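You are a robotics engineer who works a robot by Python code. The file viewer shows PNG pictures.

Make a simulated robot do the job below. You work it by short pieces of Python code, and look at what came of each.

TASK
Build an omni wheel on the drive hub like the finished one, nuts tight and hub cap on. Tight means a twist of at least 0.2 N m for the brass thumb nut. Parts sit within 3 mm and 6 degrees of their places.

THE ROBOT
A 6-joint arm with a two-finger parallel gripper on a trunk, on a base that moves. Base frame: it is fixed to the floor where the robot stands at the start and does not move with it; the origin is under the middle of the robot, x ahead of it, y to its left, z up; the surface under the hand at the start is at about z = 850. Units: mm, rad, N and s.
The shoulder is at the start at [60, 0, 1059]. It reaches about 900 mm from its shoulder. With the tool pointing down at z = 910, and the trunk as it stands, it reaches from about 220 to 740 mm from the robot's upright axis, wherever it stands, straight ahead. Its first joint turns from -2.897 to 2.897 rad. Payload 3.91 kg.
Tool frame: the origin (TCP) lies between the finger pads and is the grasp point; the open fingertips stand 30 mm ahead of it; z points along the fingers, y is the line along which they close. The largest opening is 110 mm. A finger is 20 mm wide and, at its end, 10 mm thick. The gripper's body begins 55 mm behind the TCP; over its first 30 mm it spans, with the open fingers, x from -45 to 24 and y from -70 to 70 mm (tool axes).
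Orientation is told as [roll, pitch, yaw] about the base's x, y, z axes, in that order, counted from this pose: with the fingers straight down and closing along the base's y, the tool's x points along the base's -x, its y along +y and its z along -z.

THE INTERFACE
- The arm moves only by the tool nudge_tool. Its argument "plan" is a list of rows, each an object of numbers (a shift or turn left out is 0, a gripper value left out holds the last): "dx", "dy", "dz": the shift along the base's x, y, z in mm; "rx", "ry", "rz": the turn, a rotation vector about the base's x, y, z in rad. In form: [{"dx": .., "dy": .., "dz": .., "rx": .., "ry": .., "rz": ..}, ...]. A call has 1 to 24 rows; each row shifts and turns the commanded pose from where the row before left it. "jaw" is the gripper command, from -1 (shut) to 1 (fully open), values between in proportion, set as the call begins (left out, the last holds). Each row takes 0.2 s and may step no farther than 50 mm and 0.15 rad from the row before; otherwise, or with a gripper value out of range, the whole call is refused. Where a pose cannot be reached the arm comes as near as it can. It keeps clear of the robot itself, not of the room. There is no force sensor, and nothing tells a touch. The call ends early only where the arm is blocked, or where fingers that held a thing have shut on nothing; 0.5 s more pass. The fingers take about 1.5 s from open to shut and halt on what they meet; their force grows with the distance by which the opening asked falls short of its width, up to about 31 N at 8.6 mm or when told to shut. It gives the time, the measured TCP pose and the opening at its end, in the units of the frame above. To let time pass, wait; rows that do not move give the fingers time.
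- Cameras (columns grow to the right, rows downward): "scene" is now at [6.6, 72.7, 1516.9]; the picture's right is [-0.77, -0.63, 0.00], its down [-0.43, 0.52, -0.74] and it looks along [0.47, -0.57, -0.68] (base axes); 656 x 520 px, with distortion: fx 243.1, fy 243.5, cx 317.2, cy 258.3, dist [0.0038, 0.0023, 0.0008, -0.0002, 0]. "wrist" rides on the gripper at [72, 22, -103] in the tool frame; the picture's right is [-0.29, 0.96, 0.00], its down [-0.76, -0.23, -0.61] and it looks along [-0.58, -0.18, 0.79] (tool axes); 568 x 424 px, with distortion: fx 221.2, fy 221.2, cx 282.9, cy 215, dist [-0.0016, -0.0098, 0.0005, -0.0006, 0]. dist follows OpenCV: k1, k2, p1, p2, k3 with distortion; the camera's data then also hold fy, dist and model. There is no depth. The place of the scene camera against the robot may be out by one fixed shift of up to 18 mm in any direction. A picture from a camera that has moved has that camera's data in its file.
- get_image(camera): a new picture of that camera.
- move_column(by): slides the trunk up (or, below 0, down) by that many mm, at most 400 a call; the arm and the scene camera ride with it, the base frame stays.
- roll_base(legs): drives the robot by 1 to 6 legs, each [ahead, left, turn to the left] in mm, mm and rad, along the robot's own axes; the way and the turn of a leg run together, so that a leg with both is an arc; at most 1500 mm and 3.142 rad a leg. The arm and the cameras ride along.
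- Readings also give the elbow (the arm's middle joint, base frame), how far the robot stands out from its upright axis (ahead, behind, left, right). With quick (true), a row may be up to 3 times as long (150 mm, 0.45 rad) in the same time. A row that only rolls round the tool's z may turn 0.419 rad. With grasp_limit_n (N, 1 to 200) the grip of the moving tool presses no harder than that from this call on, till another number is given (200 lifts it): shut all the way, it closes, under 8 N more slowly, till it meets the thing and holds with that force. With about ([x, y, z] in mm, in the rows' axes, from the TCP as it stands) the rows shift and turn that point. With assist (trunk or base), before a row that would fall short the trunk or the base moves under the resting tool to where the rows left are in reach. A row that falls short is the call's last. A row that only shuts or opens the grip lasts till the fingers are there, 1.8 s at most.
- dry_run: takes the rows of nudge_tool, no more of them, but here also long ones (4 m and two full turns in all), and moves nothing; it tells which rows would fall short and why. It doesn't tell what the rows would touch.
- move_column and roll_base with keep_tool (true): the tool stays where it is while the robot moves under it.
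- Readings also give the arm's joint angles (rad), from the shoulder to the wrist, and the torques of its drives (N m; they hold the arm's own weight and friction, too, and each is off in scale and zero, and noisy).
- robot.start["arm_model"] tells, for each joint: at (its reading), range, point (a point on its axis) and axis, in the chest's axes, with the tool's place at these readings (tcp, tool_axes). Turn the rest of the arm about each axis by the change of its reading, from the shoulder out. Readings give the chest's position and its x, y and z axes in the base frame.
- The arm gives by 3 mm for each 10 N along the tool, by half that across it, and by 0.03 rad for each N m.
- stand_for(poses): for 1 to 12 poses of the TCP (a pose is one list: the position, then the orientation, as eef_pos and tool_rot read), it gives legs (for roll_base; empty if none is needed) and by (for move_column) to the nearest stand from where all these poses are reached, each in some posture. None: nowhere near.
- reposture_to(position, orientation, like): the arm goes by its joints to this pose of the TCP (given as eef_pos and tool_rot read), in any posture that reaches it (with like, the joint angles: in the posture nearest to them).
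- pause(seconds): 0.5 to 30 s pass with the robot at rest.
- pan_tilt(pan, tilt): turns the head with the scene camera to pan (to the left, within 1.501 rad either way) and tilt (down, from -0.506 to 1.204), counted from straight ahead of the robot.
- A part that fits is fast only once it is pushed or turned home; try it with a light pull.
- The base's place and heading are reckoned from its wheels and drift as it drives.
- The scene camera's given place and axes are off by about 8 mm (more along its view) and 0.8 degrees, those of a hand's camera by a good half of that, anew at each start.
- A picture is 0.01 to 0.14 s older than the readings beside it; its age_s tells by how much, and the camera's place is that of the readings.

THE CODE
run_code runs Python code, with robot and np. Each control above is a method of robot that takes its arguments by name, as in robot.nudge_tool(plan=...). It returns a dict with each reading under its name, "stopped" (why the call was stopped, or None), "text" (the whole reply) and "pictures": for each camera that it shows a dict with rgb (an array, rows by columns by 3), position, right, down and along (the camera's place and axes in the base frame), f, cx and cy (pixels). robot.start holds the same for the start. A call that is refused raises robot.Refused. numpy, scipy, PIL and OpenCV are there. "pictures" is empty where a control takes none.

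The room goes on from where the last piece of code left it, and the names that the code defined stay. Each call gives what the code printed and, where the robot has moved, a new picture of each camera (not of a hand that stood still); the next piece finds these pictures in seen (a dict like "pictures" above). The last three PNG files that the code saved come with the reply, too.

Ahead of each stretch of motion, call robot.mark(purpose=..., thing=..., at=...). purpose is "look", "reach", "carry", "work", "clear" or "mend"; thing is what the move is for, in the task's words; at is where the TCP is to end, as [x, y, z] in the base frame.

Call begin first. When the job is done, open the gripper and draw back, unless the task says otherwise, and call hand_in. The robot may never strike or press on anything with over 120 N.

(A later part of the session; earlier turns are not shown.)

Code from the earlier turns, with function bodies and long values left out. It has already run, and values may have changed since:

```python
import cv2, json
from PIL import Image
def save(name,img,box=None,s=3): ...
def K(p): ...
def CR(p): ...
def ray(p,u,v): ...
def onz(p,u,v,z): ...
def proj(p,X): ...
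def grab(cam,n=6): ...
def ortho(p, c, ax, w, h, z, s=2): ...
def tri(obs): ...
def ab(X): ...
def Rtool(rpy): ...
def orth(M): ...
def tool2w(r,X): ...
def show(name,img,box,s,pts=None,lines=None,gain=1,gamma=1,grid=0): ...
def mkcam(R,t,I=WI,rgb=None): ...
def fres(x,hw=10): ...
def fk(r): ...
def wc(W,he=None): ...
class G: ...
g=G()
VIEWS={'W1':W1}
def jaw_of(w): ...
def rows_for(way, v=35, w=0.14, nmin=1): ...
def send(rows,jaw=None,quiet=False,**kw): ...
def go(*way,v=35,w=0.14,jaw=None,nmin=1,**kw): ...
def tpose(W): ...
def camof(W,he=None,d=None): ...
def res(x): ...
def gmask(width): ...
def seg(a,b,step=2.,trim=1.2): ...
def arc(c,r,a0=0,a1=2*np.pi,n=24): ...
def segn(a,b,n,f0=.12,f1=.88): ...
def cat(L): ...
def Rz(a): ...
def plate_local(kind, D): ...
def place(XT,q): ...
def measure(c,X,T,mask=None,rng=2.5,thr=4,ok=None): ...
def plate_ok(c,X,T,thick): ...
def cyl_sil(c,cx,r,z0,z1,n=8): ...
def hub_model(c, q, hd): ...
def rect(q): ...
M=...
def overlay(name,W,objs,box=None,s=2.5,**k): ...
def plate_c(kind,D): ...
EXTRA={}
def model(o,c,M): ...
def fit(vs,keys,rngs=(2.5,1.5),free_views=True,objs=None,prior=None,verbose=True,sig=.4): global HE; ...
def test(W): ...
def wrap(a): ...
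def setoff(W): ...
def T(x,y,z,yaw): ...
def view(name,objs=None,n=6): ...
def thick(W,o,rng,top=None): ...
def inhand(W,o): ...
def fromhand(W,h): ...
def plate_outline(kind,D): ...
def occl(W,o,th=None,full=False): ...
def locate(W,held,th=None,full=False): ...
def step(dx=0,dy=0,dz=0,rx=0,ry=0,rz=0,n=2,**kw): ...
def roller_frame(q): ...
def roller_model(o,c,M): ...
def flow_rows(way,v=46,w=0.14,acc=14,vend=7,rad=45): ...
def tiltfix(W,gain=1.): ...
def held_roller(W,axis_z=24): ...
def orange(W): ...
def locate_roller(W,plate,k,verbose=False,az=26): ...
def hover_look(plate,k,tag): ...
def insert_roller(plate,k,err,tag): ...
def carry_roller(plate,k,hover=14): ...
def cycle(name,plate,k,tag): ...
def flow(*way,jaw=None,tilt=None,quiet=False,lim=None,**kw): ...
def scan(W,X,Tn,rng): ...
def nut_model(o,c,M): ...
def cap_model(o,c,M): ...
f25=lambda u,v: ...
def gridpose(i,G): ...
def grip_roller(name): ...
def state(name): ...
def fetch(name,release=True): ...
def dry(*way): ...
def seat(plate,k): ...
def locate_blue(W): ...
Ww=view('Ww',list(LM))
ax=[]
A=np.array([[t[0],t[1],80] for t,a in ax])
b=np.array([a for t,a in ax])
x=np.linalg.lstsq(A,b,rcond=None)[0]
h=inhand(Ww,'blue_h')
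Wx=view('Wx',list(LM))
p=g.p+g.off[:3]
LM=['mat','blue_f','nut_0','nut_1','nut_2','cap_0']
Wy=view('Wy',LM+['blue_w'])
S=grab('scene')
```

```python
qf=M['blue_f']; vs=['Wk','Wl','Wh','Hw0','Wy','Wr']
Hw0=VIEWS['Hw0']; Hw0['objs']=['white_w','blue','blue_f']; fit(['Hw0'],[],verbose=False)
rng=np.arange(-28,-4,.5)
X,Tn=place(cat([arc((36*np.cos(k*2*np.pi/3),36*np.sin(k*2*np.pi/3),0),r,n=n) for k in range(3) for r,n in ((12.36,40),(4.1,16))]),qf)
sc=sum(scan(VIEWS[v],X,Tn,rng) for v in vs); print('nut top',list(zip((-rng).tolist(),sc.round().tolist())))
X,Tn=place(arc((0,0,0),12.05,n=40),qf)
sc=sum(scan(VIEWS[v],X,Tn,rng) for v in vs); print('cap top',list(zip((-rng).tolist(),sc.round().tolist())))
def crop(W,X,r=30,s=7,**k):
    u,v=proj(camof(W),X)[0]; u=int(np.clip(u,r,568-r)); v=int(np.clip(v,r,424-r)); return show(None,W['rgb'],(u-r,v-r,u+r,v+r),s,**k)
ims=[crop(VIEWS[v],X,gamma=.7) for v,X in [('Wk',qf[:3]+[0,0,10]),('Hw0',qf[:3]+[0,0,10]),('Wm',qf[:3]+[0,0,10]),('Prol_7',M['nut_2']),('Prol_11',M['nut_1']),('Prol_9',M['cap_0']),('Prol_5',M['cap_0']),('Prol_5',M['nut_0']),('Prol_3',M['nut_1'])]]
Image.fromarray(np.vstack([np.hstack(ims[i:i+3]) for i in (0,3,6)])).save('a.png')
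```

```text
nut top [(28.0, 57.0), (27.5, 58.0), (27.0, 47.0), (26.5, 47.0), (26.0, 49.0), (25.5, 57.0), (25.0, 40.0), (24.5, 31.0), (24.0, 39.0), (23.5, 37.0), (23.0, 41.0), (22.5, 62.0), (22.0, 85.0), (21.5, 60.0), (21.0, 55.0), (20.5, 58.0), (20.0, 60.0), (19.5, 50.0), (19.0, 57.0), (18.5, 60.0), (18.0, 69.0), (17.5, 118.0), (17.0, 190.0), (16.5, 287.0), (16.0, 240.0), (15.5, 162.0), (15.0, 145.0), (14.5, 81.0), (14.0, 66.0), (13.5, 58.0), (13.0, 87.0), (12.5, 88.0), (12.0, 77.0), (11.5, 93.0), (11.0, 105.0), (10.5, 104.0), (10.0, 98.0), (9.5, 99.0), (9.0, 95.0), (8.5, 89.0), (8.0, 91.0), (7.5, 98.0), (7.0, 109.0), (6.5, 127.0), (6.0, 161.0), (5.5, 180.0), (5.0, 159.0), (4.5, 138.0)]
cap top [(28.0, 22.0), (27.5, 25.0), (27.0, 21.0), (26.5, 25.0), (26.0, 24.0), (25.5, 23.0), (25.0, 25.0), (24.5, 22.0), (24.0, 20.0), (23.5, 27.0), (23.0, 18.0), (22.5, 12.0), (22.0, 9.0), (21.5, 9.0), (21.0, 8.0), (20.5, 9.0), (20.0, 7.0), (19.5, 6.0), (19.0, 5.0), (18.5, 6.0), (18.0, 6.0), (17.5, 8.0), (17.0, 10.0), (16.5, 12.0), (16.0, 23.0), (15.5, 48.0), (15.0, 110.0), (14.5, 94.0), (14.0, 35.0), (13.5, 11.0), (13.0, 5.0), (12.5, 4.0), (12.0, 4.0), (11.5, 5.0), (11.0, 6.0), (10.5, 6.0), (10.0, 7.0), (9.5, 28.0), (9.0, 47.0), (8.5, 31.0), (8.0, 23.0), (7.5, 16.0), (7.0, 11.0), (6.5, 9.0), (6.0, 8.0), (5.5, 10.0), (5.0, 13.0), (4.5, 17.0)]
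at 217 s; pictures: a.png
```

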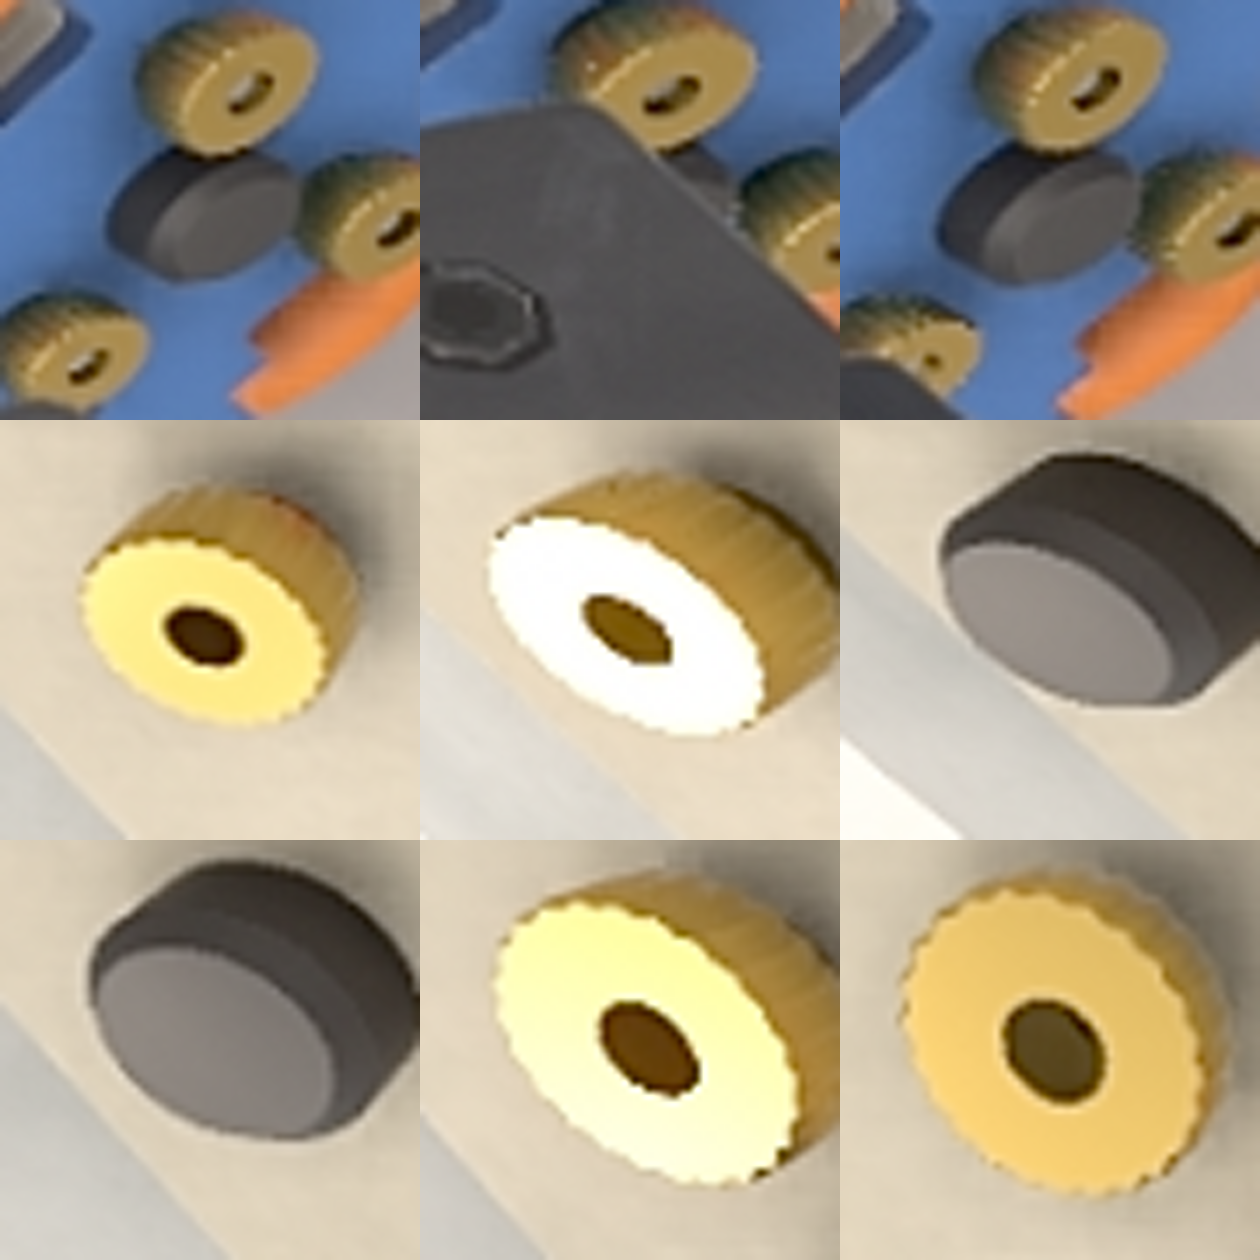

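```python
def studs_model(o,c,M):
    q=M['studs']; return place(cat([arc((36*np.cos(k*2*np.pi/3),36*np.sin(k*2*np.pi/3),0),M['sr'][0],n=16) for k in range(3)]+[arc((0,0,M['sr'][2]),M['sr'][1],n=16)]),q)
EXTRA['studs']=studs_model; M['studs']=np.r_[M['hub'][:2],997.2,M['hub'][3]]; M['sr']=np.array([3.,2.9,-6])
Wx['objs']=['blue_w']; Wx.pop('mask_blue_w',None); fit(['Wx'],[],verbose=False)
fit(['Wx','Wy','W2','W9'],['studs','sr'],rngs=(1.2,1),objs=['studs'],free_views=False) if False else None
fit(['Wx','Wy'],['studs','sr'],rngs=(1.2,1),objs=['studs'],free_views=False); print(M['studs']-M['hub'])
overlay('b.png',Wx,['studs'],(230,110,370,250),7)
def stud(k): q=M['studs']; a=q[3]+k*2*np.pi/3; return q[:3]+36*np.array([np.cos(a),np.sin(a),0])
SH=np.array([10.7,-82])+59.6*np.array([np.cos(-.913),np.sin(-.913)])
def azim(P): return np.arctan2(P[1]-SH[1],P[0]-SH[0])
print(azim(g.p)-g.yaw,g.r['joint angles'][6],[azim(stud(k)) for k in range(3)])
def reach_small(name,thing,ps,pre=(),op=36,zg=889.5):
    q=M[name]; p=g.p+g.off[:3]; y0=g.yaw; zc=pre[-1][2]+g.off[2] if pre else p[2]
    d=p[:2]-q[:2]; c=M['hub'][:2]-q[:2]; u=d/np.linalg.norm(d); s_in=c@u-np.sqrt(max(150**2-(c@c-(c@u)**2),0)); f=float(np.clip((s_in-15)/np.linalg.norm(d),0.05,.8)); m=q[:2]+f*d
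    robot.mark(purpose='reach',thing=thing,at=[float(q[0]),float(q[1]),zg]); g.off=g.poff.copy()
    flow(*pre,T(m[0],m[1],zc,y0+(ps-y0)*.42),T(q[0],q[1],945,y0+(ps-y0)*.93),T(q[0],q[1],907,ps),jaw=jaw_of(op))
    W=view('P'+name,[name]); W['d']=np.array([.2,-.6,-.4,0,0,0]); z0=M[name][2]
    fit([W['name']],[name],rngs=(4,3,2,1.2),free_views=False,prior=lambda m:np.array([(m[name][2]-z0)/.7])); setoff(W); return W
W=reach_small('nut_0','brass thumb nut',.35); overlay('a.png',W,['nut_0','cap_0'],(180,80,400,260),5);
```

```text
Wx studs 64 med|r| 0.09;   Wy studs 64 med|r| 0.13;
studs [303.9763, -441.9103, 998.0118, -0.3837] +- [0.041, 0.1, 0.161, 0.001]
sr [2.9784, 2.7929, -6.5368] +- [0.034, 0.059, 0.178]
[ 0.107 -0.391 66.329 -0.001]
0.5467090978236022 0.552 [np.float64(-0.8437355614159642), np.float64(-0.8331567093322141), np.float64(-0.9721269438530886)]
t 220.5 cmd [  51.4 -497.2  907.4] 0.353 meas [50.9, -497.2, 906.8] [0.003, -0.002, 0.349] d [-0.5  0.  -0.6] w 35.9 tq [1.32, -12.66, 0.19, -4.12, -0.11, -0.03, 0.26] q7 -1.902
   Pnut_0 nut_0 56 med|r| 0.14;
nut_0 [55.0358, -497.6546, 867.8506] +- [0.257, 0.072, 0.468]
est [  52.4  -498.34  906.17] [0.0033, -0.0017, 0.3484] off [ 0.986 -1.137 -1.204 -0.005]
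at 220 s; pictures: scene, wrist, b.png, a.png
```

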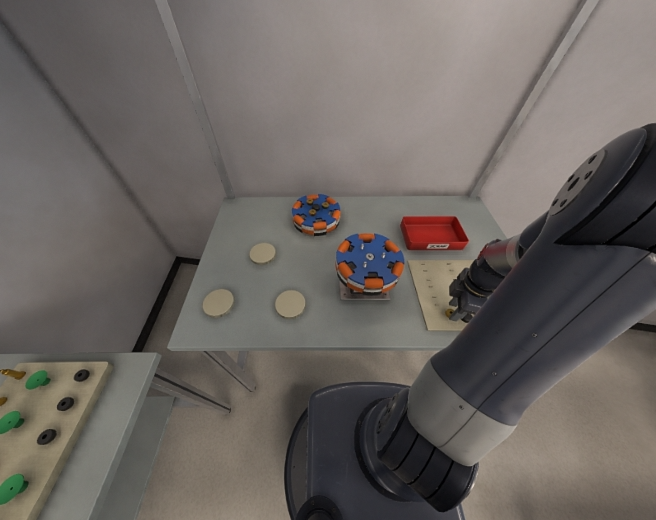

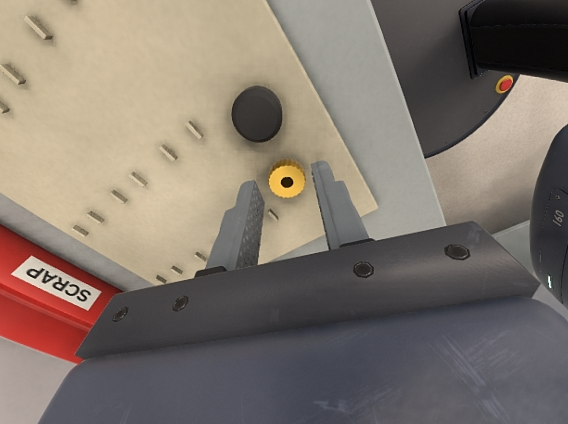

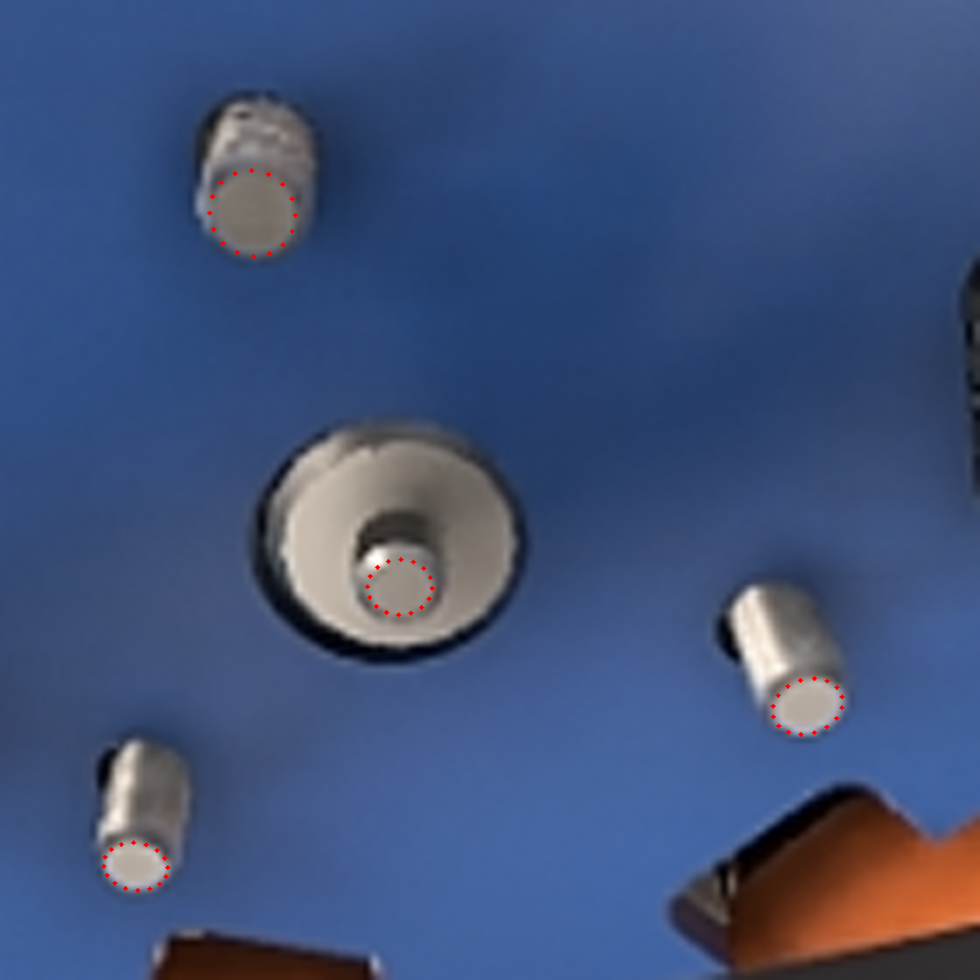

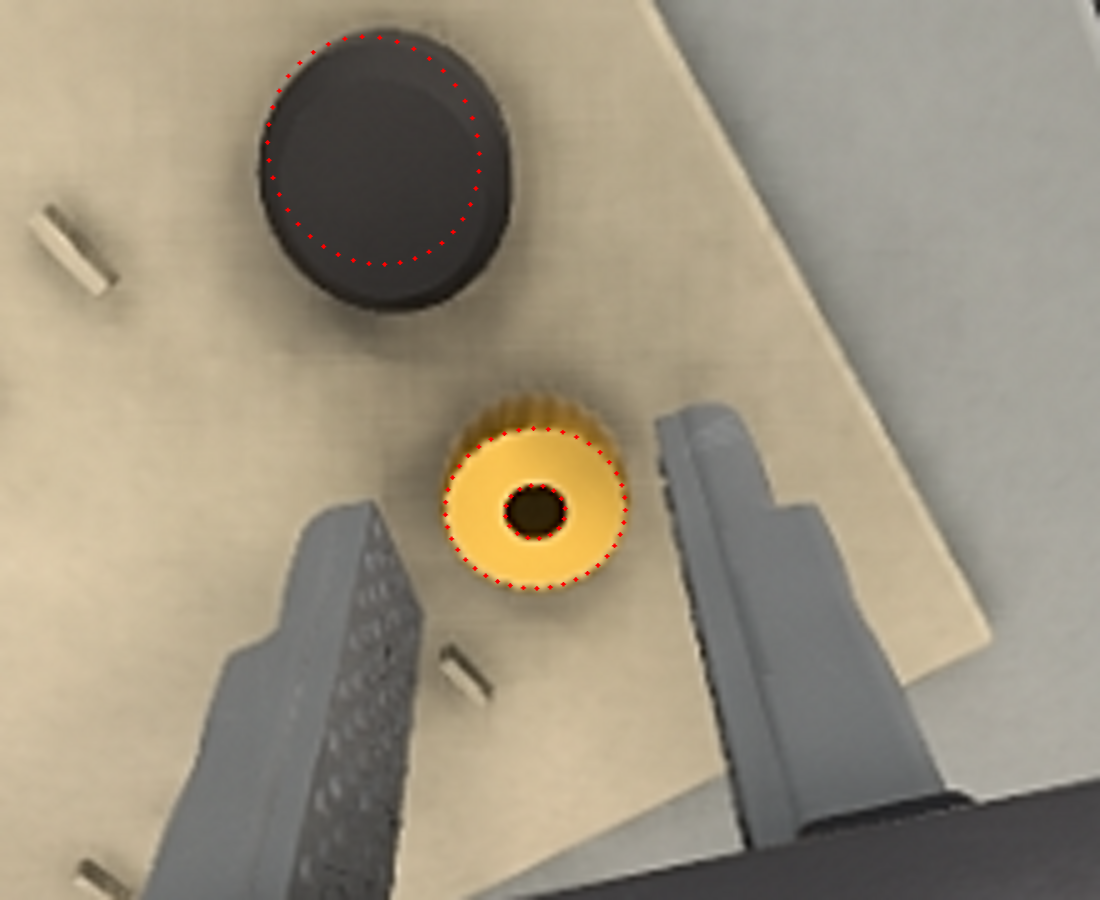

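```python
vs=[v for v in VIEWS if v[:2] in ('Hw','Iw')]+['Wh','Wi','Wr','Ws','Wu','Wv','Wy','Wf','Wa','Wd','Hb1','Hb2','Hb4']
A=np.concatenate([np.c_[np.eye(2),VIEWS[v]['tp'][0][:2,:2]] for v in vs]); b=np.concatenate([VIEWS[v]['d'][:2] for v in vs]); print(np.linalg.lstsq(A,b,rcond=None)[0])
dl=np.array([1.15,.4,0]); M['he']=M['he']+np.r_[dl,0,0,0]; HE=M['he']
for V_ in VIEWS.values():
    if 'd' in V_ and 'tp' in V_: V_['d']=V_['d']-np.r_[V_['tp'][0]@dl,0,0,0]
_HE0=HE-np.r_[dl,0,0,0]; _gm=gmask
def gmask(w):
    global HE
    keep=HE; HE=_HE0
    try: return _gm(w)
    finally: HE=keep
def grip_small(W,name,zg,lo,hi,lim):
    setoff(W); q=M[name]; ps=g.yaw+g.off[3]
    flow(T(q[0],q[1],901,ps),T(q[0],q[1],zg,ps),v=8)
    send([{}],jaw=-1,grasp_limit_n=lim); assert lo<g.r['grip_width']<hi
def carry_small(thing,P,ps,zt,zend):
    p=g.p+g.off[:3]; robot.mark(purpose='carry',thing=thing,at=[float(P[0]),float(P[1]),float(zend)])
    d=P[:2]-p[:2]; c=M['hub'][:2]-p[:2]; zc=1066
    u=d/np.linalg.norm(d); s_in=c@u-np.sqrt(max(150**2-(c@c-(c@u)**2),0)); f=float(np.clip((s_in-15)/np.linalg.norm(d),0.05,.8)); m=p[:2]+f*d; y0=g.yaw
    a=T(p[0],p[1],p[2]+50,y0+(ps-y0)*.06); g.off=np.array([0,-.3,-.8,0])
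    way=[a,T(m[0],m[1],zc,y0+(ps-y0)*.55),T(P[0],P[1],zc,ps-(ps-y0)*.03),T(P[0],P[1],zt,ps)]
    Q=flow_rows(way)[1]; q7=[azim(x)-x[3] for x in Q]; assert max(np.abs(q7))<2.97,q7
    flow(*way)
def locate_nut(name,k,az=22.5,hx=(0,0),verbose=False,others=()):
    W=view(name,['blue_w'],n=4); W['d']=np.array([0,-.6,-.3,0,0,0]); a=W['rgb'].astype(int)
    blue=(a[...,2]>a[...,0]+25).astype(np.uint8); brass=((a[...,0]>a[...,2]+25)&(a[...,1]>a[...,2]+15)&(a[...,0]<1.45*a[...,1])).astype(np.uint8)
    W['mask_blue_w']=W['mask']|(cv2.dilate(blue,np.ones((7,7),np.uint8))==0)
    fit([name],[],rngs=(4,2.5,1.2),verbose=verbose); p,R,e=test(W); M['nut_h']=p+R@[hx[0],hx[1],az]; q0=M['nut_h'].copy()
    fit([name],['nut_h'],objs=['nut_h'],rngs=(4,2.5,1.2),free_views=False,verbose=verbose,prior=lambda m:(m['nut_h']-q0)/[3,3,1.5]); setoff(W)
    err=M['nut_h']-np.r_[stud(k)[:2],M['blue_w'][2]+16.5]; print('nut in hand',R.T@(M['nut_h']-p),'nut from its place',err,'tcp from stud',p[:2]-stud(k)[:2]); return W,err
grip_small(W,'nut_0',890.5,22,29,22)
carry_small('brass thumb nut',stud(0),azim(stud(0))+2.9,1043,1024)
W,err=locate_nut('N0a',0,verbose=True); overlay('a.png',W,['blue_w','nut_h','studs'],(100,0,480,290),3.6);
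```

```text
[ 0.055 -0.847  1.12   0.36 ]
est [  53.62 -498.33  906.18] [0.0033, -0.0017, 0.3484] off [ 2.203 -1.121 -1.204 -0.005]
t 221.3 cmd [  52.8 -496.5  891.7] 0.353 meas [51.9, -496.7, 892.3] [0.004, -0.002, 0.347] d [-0.9 -0.2  0.6] w 35.9 tq [1.41, -13.76, -0.26, -3.47, -0.02, -0.02, 0.28] q7 -1.899
t 222.3 cmd [  52.8 -496.5  891.7] 0.353 meas [51.7, -496.4, 892.8] [-0.004, -0.007, 0.356] d [-1.1  0.1  1.1] w 24.4 tq [1.49, -13.69, -0.15, -3.95, -0.03, -0.01, 0.24] q7 -1.916
t 226.0 cmd [ 337.4 -455.1 1043.8] 2.056 meas [335.9, -454.5, 1043.1] [0.001, 0.002, 2.051] d [-1.5  0.6 -0.7] w 24.4 tq [1.41, -13.89, -0.02, -6.24, -0.02, -0.07, 0.32] q7 -2.89
   N0a blue_w 173 med|r| 0.16;
N0a [0.133, -1.3531, 0.2394, 0.001, -0.0004, 0.0017] +- [0.1065, 0.1142, 0.1123, 0.0014, 0.0013, 0.0008]
   N0a nut_h 35 med|r| 0.16;
nut_h [336.7796, -457.0823, 1021.8417] +- [0.133, 0.489, 0.778]
est [ 336.58 -456.1  1042.99] [0.0002, 0.0017, 2.0526] off [-0.781 -1.012 -0.808 -0.004]
nut in hand [ 0.929  0.273 21.152] nut from its place [-0.579 -1.695 20.683] tcp from stud [-0.781 -0.712]
at 226 s; pictures: scene, wrist, a.png
```

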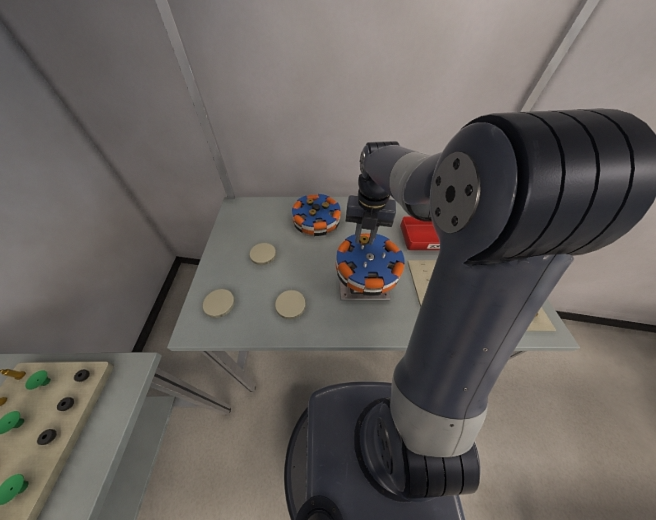

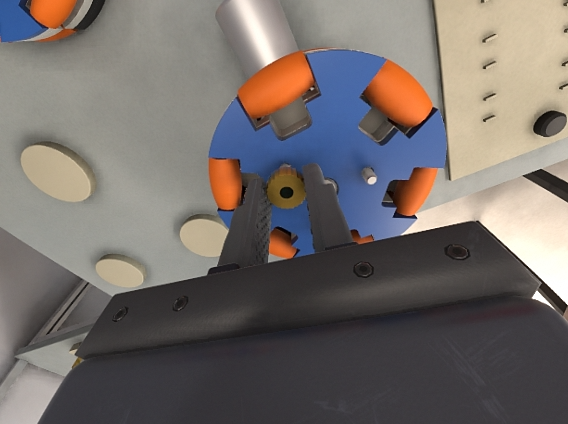

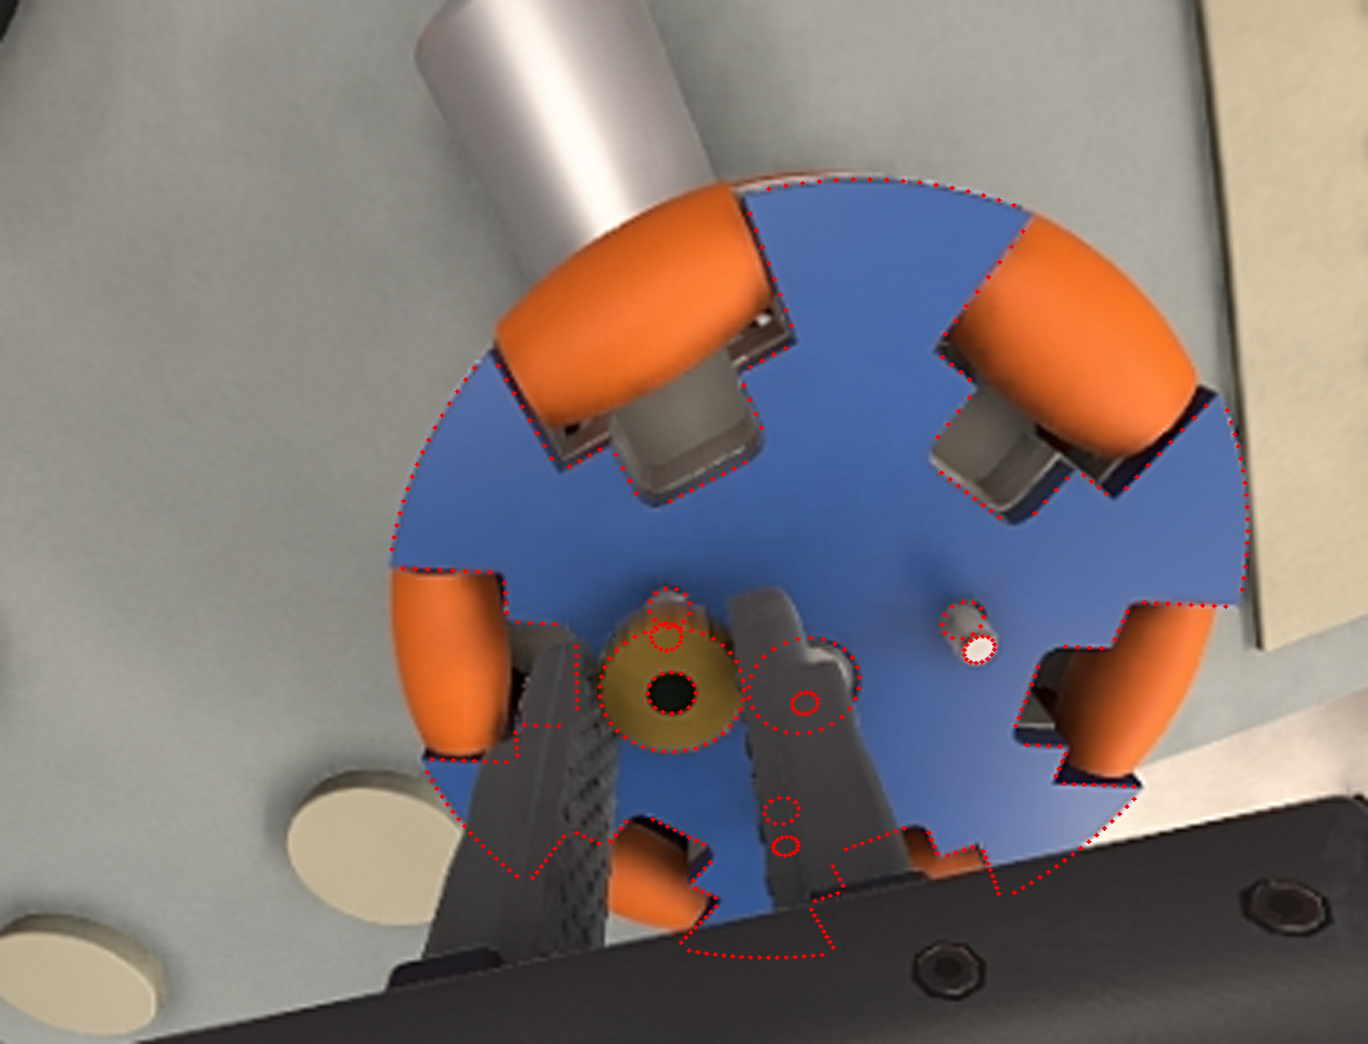

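```python
def locate_nut(name,k,az=23.3,verbose=False,sz=.05):
    W=view(name,['blue_w'],n=4); W['d']=np.array([0,-.8,-.2,0,0,0]); a=W['rgb'].astype(int)
    blue=(a[...,2]>a[...,0]+25).astype(np.uint8)
    W['mask_blue_w']=W['mask']|(cv2.dilate(blue,np.ones((7,7),np.uint8))==0)
    fit([name],[],rngs=(4,2.5,1.2),verbose=verbose); p,R,e=test(W); M['nut_h']=p+R@[0,0,az]; q0=M['nut_h'].copy()
    fit([name],['nut_h'],objs=['nut_h'],rngs=(4,2.5,1.2),free_views=False,verbose=verbose,prior=lambda m:(m['nut_h']-q0)/[3,3,sz]); setoff(W)
    S_=stud(k); err=M['nut_h']-np.r_[S_[:2],M['blue_w'][2]+16.5]
    c=camof(W); d=M['nut_h']-c['position']; t=(S_[:2]-c['position'][:2])@d[:2]/(d[:2]@d[:2]); W['hz']=c['position'][2]+t*d[2]-M['blue_w'][2]-16.5
    print('nut in hand',R.T@(M['nut_h']-p),'nut from its place',err,'height if on the stud axis %.2f'%W['hz'],'tcp from stud',p[:2]-S_[:2]); return W,err
send([dict(dx=.8,dy=.5,dz=-1.5),dict(dz=-2),dict(dz=-2),dict(dz=-2),dict(dz=-2)])
W,err=locate_nut('N0b',0); overlay('a.png',W,['nut_h'],(220,130,360,250),8,gamma=.7);
```

```text
t 227.3 cmd [ 338.2 -454.6 1034.3] 2.056 meas [337.1, -454.4, 1034.9] [0.001, 0.0, 2.049] d [-1.1  0.2  0.6] w 24.4 tq [1.71, -13.58, 0.17, -6.72, -0.04, -0.17, 0.31] q7 -2.887
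est [ 337.73 -455.68 1034.79] [0.0018, -0.0001, 2.0514] off [-0.429 -1.093  0.489 -0.005]
nut in hand [-0.575 -0.127 23.299] nut from its place [ 0.18   0.258 10.331] height if on the stud axis 10.68 tcp from stud [ 0.371 -0.293]
at 227 s; pictures: scene, wrist, a.png
```

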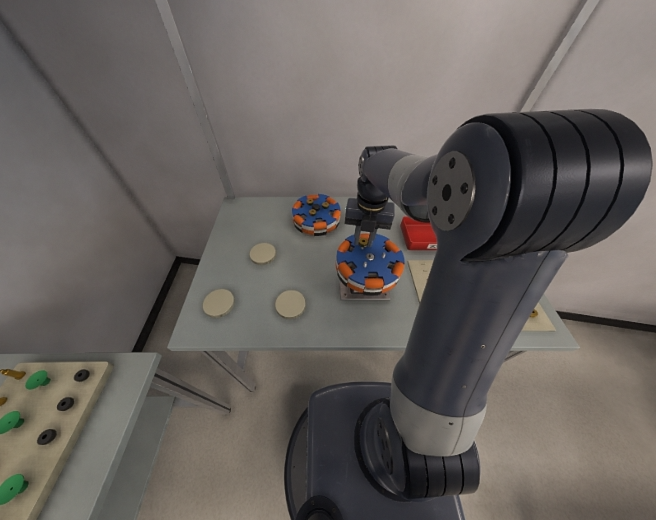

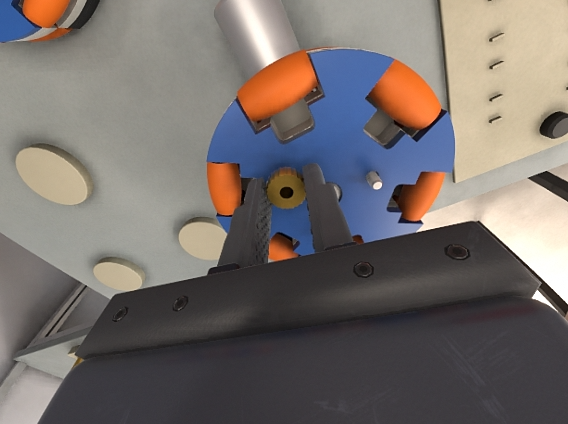

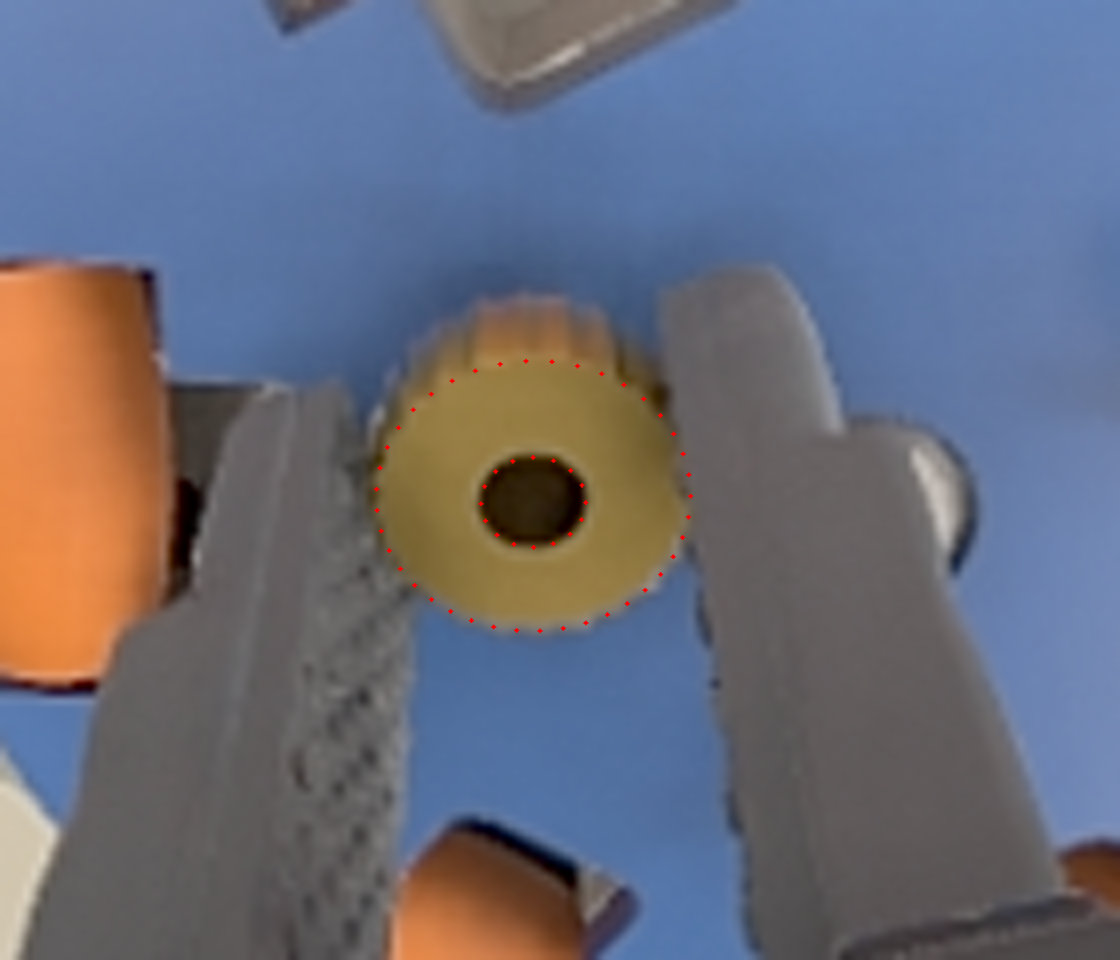

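```python
t2=-13.8
for i in range(3):
    send([dict(dz=-2),dict(dz=-2)])
    if g.r['joint torques'][1]-t2>1.3: break
W,err=locate_nut('N0c',0); overlay('a.png',W,['nut_h'],(220,130,360,250),8,gamma=.7);
```

```text
t 227.9 cmd [ 338.2 -454.6 1030.3] 2.056 meas [337.1, -454.4, 1031.5] [0.004, -0.001, 2.048] d [-1.1  0.2  1.2] w 24.4 tq [1.16, -13.41, -0.04, -6.75, 0.03, -0.51, 0.26] q7 -2.883
t 228.4 cmd [ 338.2 -454.6 1026.3] 2.056 meas [338.0, -454.0, 1028.8] [0.004, -0.001, 2.048] d [-0.2  0.6  2.5] w 24.4 tq [2.1, -13.4, -0.21, -6.72, -0.04, -0.86, 0.18] q7 -2.885
t 229.0 cmd [ 338.2 -454.6 1022.3] 2.056 meas [338.0, -454.0, 1028.8] [0.004, 0.0, 2.049] d [-0.2  0.6  6.5] w 24.4 tq [1.42, -8.08, -0.24, -4.98, 0.35, -1.27, 0.2] q7 -2.885
est [ 337.42 -455.24 1028.03] [0.0032, 0.0011, 2.0519] off [-0.736 -0.657  5.728 -0.004]
nut in hand [-0.639 -0.078 23.298] nut from its place [-0.217  0.69   3.57 ] height if on the stud axis 4.75 tcp from stud [0.064 0.143]
at 229 s; pictures: scene, wrist, a.png
```

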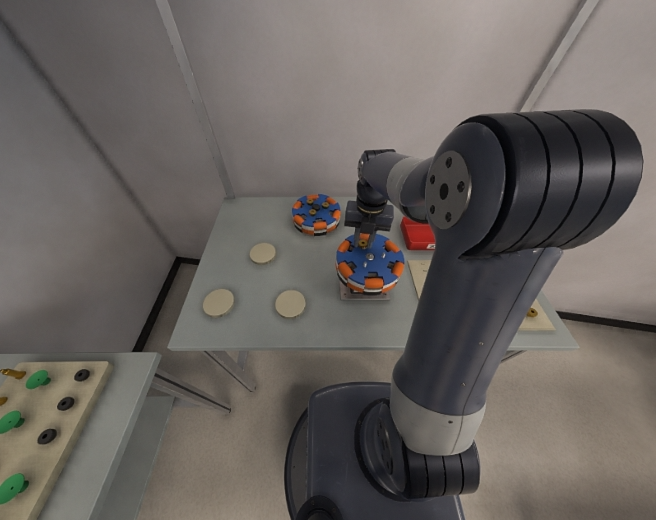

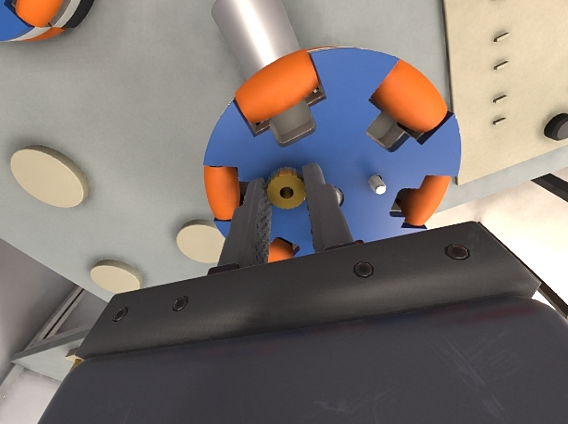

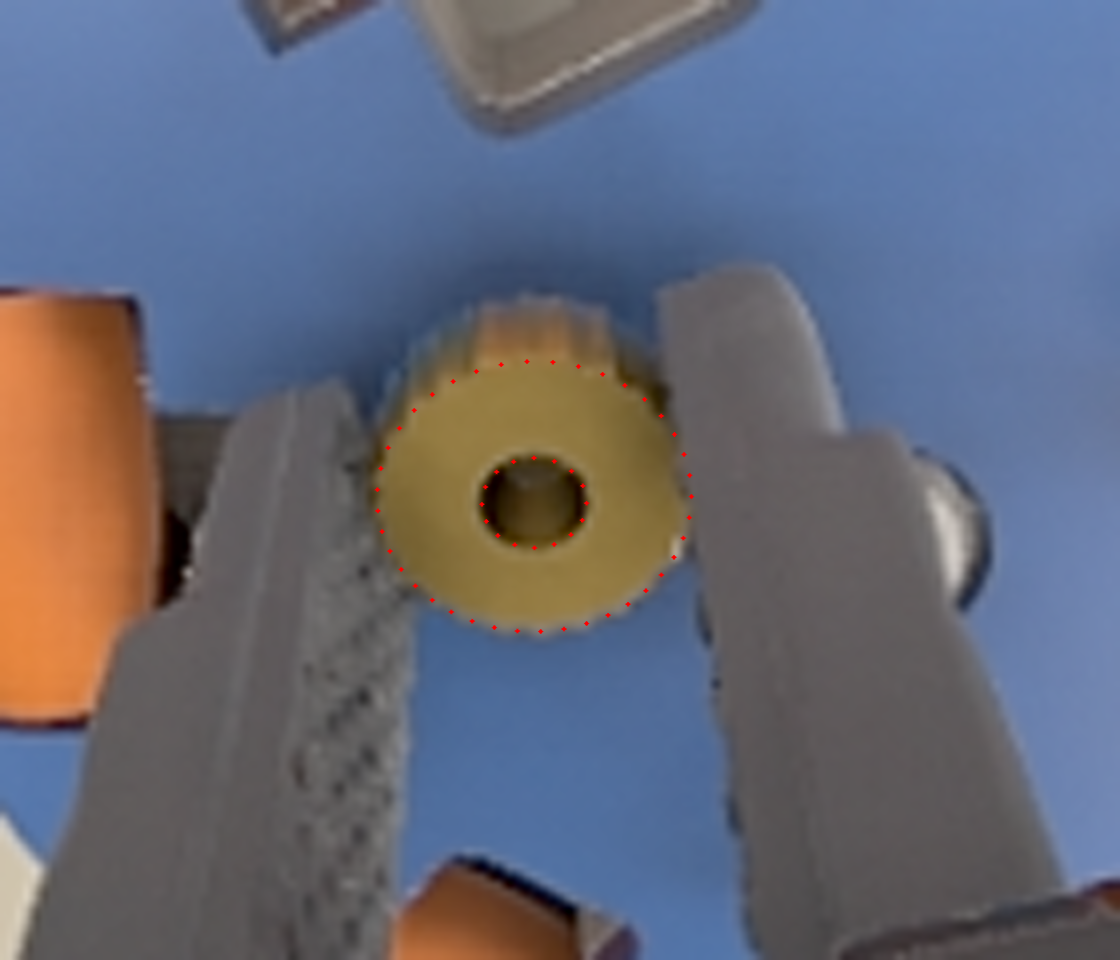

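```python
S_=stud(0); robot.mark(purpose='work',thing='brass thumb nut',at=[float(S_[0]),float(S_[1]),1024.])
def roll_rows(a,w=.36):
    n=max(1,int(np.ceil(abs(a)/w))); wt=np.ones(n)
    if n>=3: wt=np.r_[.55,wt[1:],.55]
    return [dict(rz=float(a*x/wt.sum())) for x in wt]
send([dict(dx=-.5,dy=.6,dz=1.5)]+roll_rows(-1.9))
W,err=locate_nut('N0d',0); overlay('a.png',W,['nut_h','blue_w'],(160,70,420,270),5,gamma=.7);
```

```text
t 231.0 cmd [ 337.7 -454.  1023.8] 0.156 meas [336.7, -454.4, 1029.0] [-0.006, 0.002, 0.159] d [-1.  -0.4  5.2] w 24.4 tq [0.81, -9.7, -0.26, -4.73, 0.19, -0.7, 0.23] q7 -0.993
est [ 337.1  -455.35 1027.75] [-0.003, -0.0007, 0.1603] off [-0.559 -1.368  3.95   0.004]
nut in hand [-0.822 -0.112 23.3  ] nut from its place [ 0.598 -0.014  3.292] height if on the stud axis 4.26 tcp from stud [-0.259  0.032]
at 231 s; pictures: scene, wrist, a.png
```

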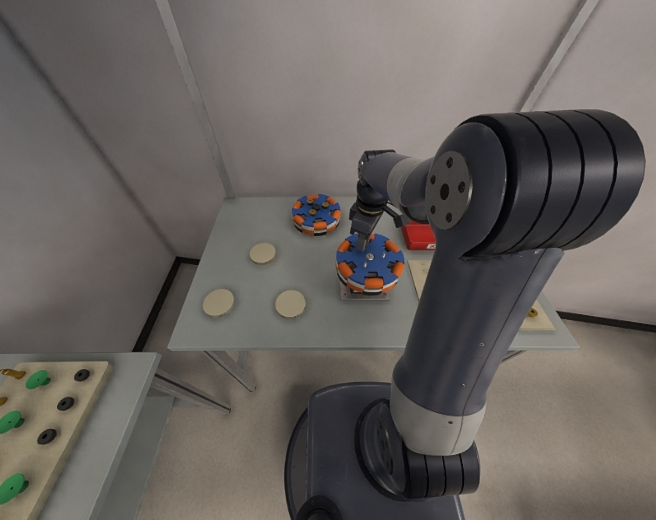

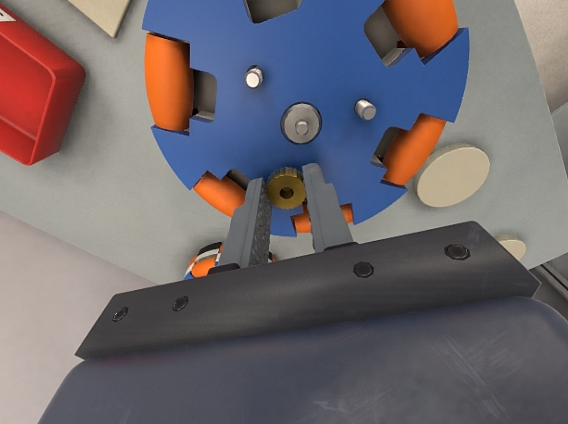

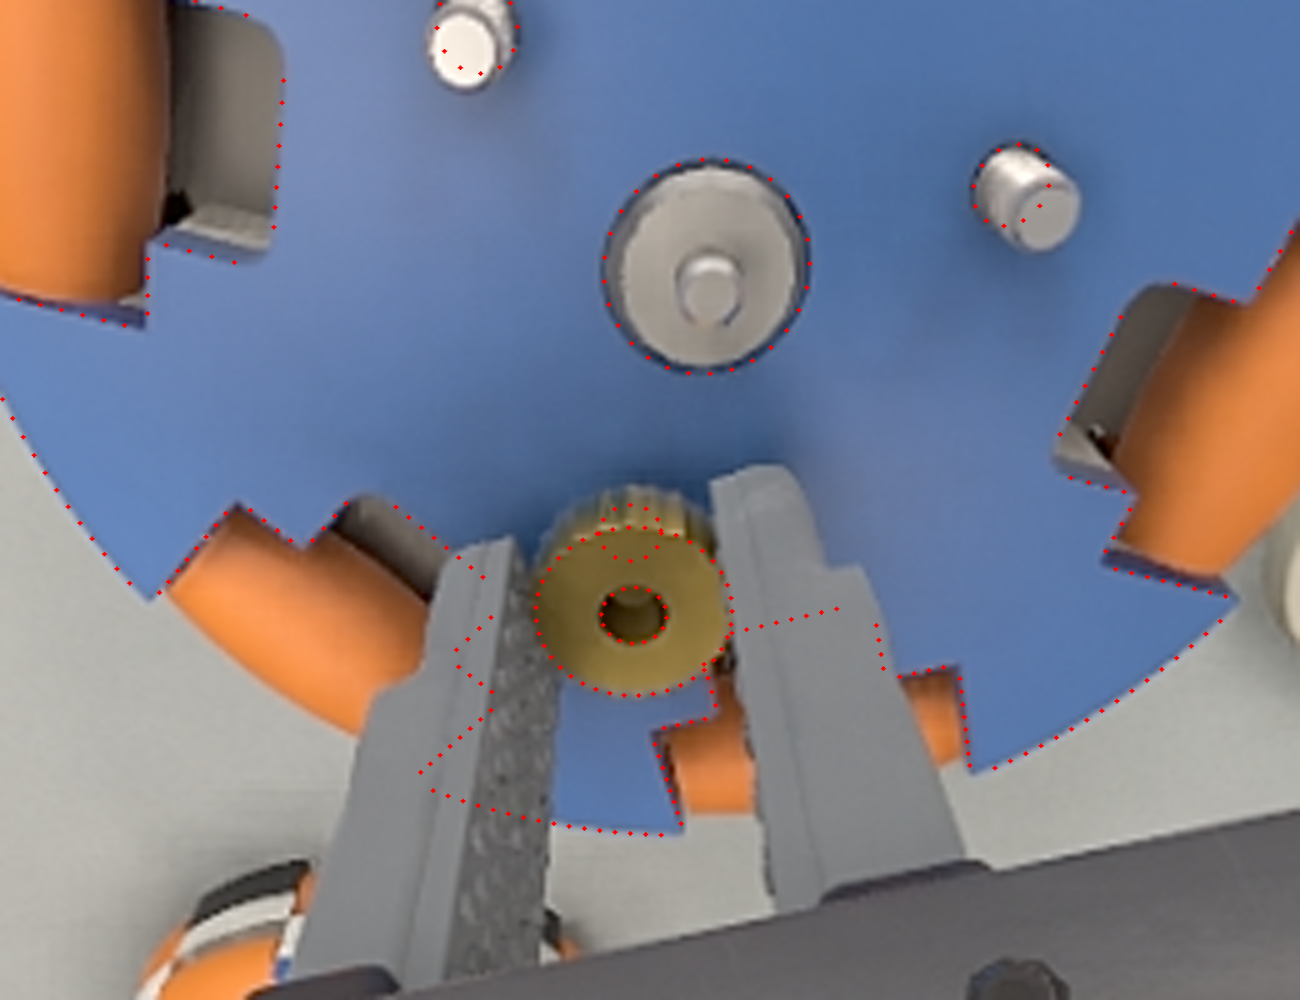

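```python
send(roll_rows(-3.9))
W,err=locate_nut('N0e',0); overlay('a.png',W,['nut_h','blue_w'],(160,70,420,270),5,gamma=.7);
```

```text
t 233.7 cmd [ 337.7 -454.  1023.8] -3.744 meas [337.8, -454.7, 1026.7] [-0.006, 0.0, 2.54] d [ 0.1 -0.7  2.9] w 24.4 tq [1.99, -10.95, 0.06, -4.27, -0.14, -0.33, 0.26] q7 2.902
est [ 337.27 -455.44 1026.75] [-0.0051, 0.0006, 2.5431] off [-0.389 -1.455  2.953  0.004]
nut in hand [-0.848 -0.15  23.297] nut from its place [-0.627  0.638  2.298] height if on the stud axis 3.75 tcp from stud [-0.089 -0.055]
at 234 s; pictures: scene, wrist, a.png
```

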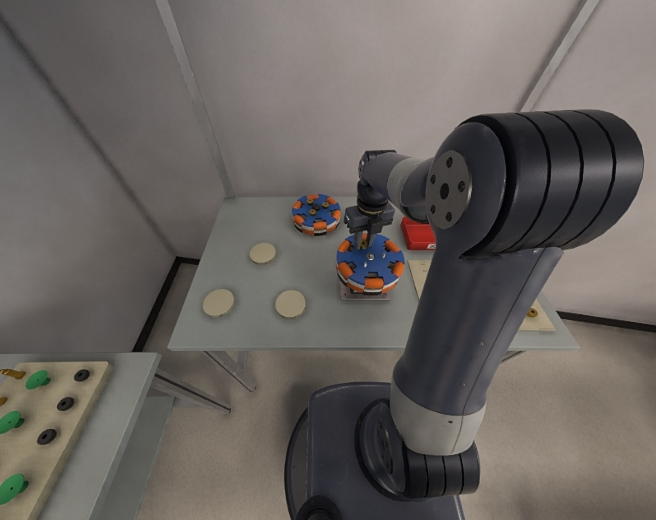

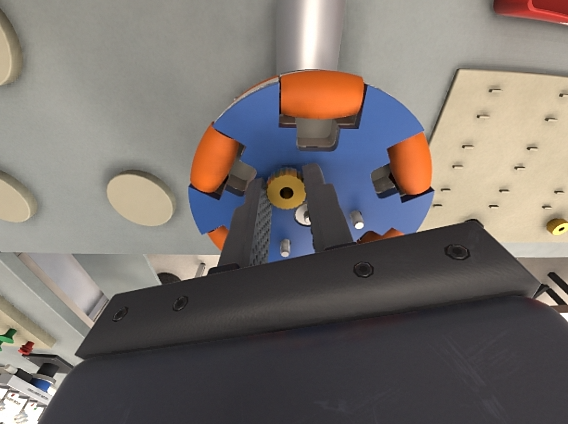

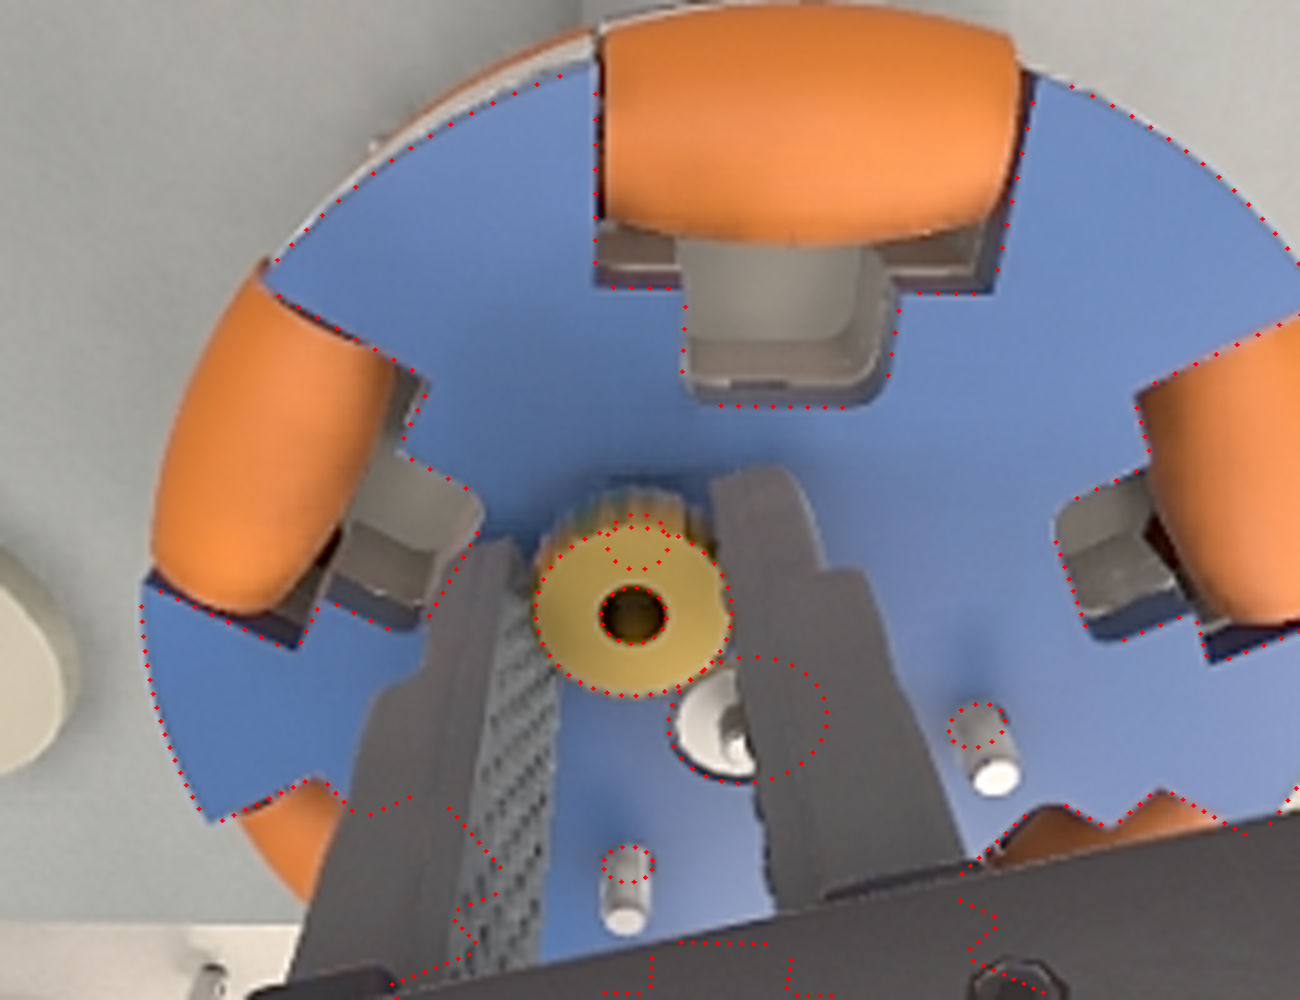

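```python
def rewind(a=5.8):
    send([{}],jaw=jaw_of(33),quiet=True); assert g.r['grip_width']>30
    send(roll_rows(a,.415),quiet=True)
    send([{}],jaw=-1); assert 22<g.r['grip_width']<28
rewind(); W,err=locate_nut('N0f',0,az=19.5)
send(roll_rows(-5.8,.39))
W,err=locate_nut('N0g',0,az=19.5); overlay('a.png',W,['nut_h','blue_w'],(160,70,420,270),5,gamma=.7);
```

```text
t 238.8 cmd [ 337.7 -454.  1023.8] 2.056 meas [337.9, -455.6, 1022.8] [0.001, -0.002, 2.049] d [ 0.2 -1.6 -1. ] w 24.8 tq [0.71, -13.18, -0.4, -5.21, 0.27, 0.19, 0.21] q7 -2.889
est [ 337.67 -455.97 1023.53] [0.0006, -0.0021, 2.0527] off [ 0.01  -1.983 -0.265 -0.004]
nut in hand [-0.972 -0.054 19.499] nut from its place [-0.122  0.334  2.879] height if on the stud axis 3.43 tcp from stud [ 0.31  -0.583]
t 242.5 cmd [ 337.7 -454.  1023.8] -3.744 meas [338.7, -455.1, 1022.5] [-0.003, 0.003, 2.533] d [ 1.  -1.1 -1.3] w 24.8 tq [1.06, -15.58, -0.25, -6.39, 0.22, 0.59, 0.26] q7 2.911
est [ 337.78 -455.69 1022.56] [-0.0035, 0.0027, 2.5342] off [ 0.118 -1.703 -1.237 -0.005]
nut in hand [-0.906  0.01  19.495] nut from its place [-0.25   0.232  1.907] height if on the stud axis 2.44 tcp from stud [ 0.418 -0.303]
at 242 s; pictures: scene, wrist, a.png
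```

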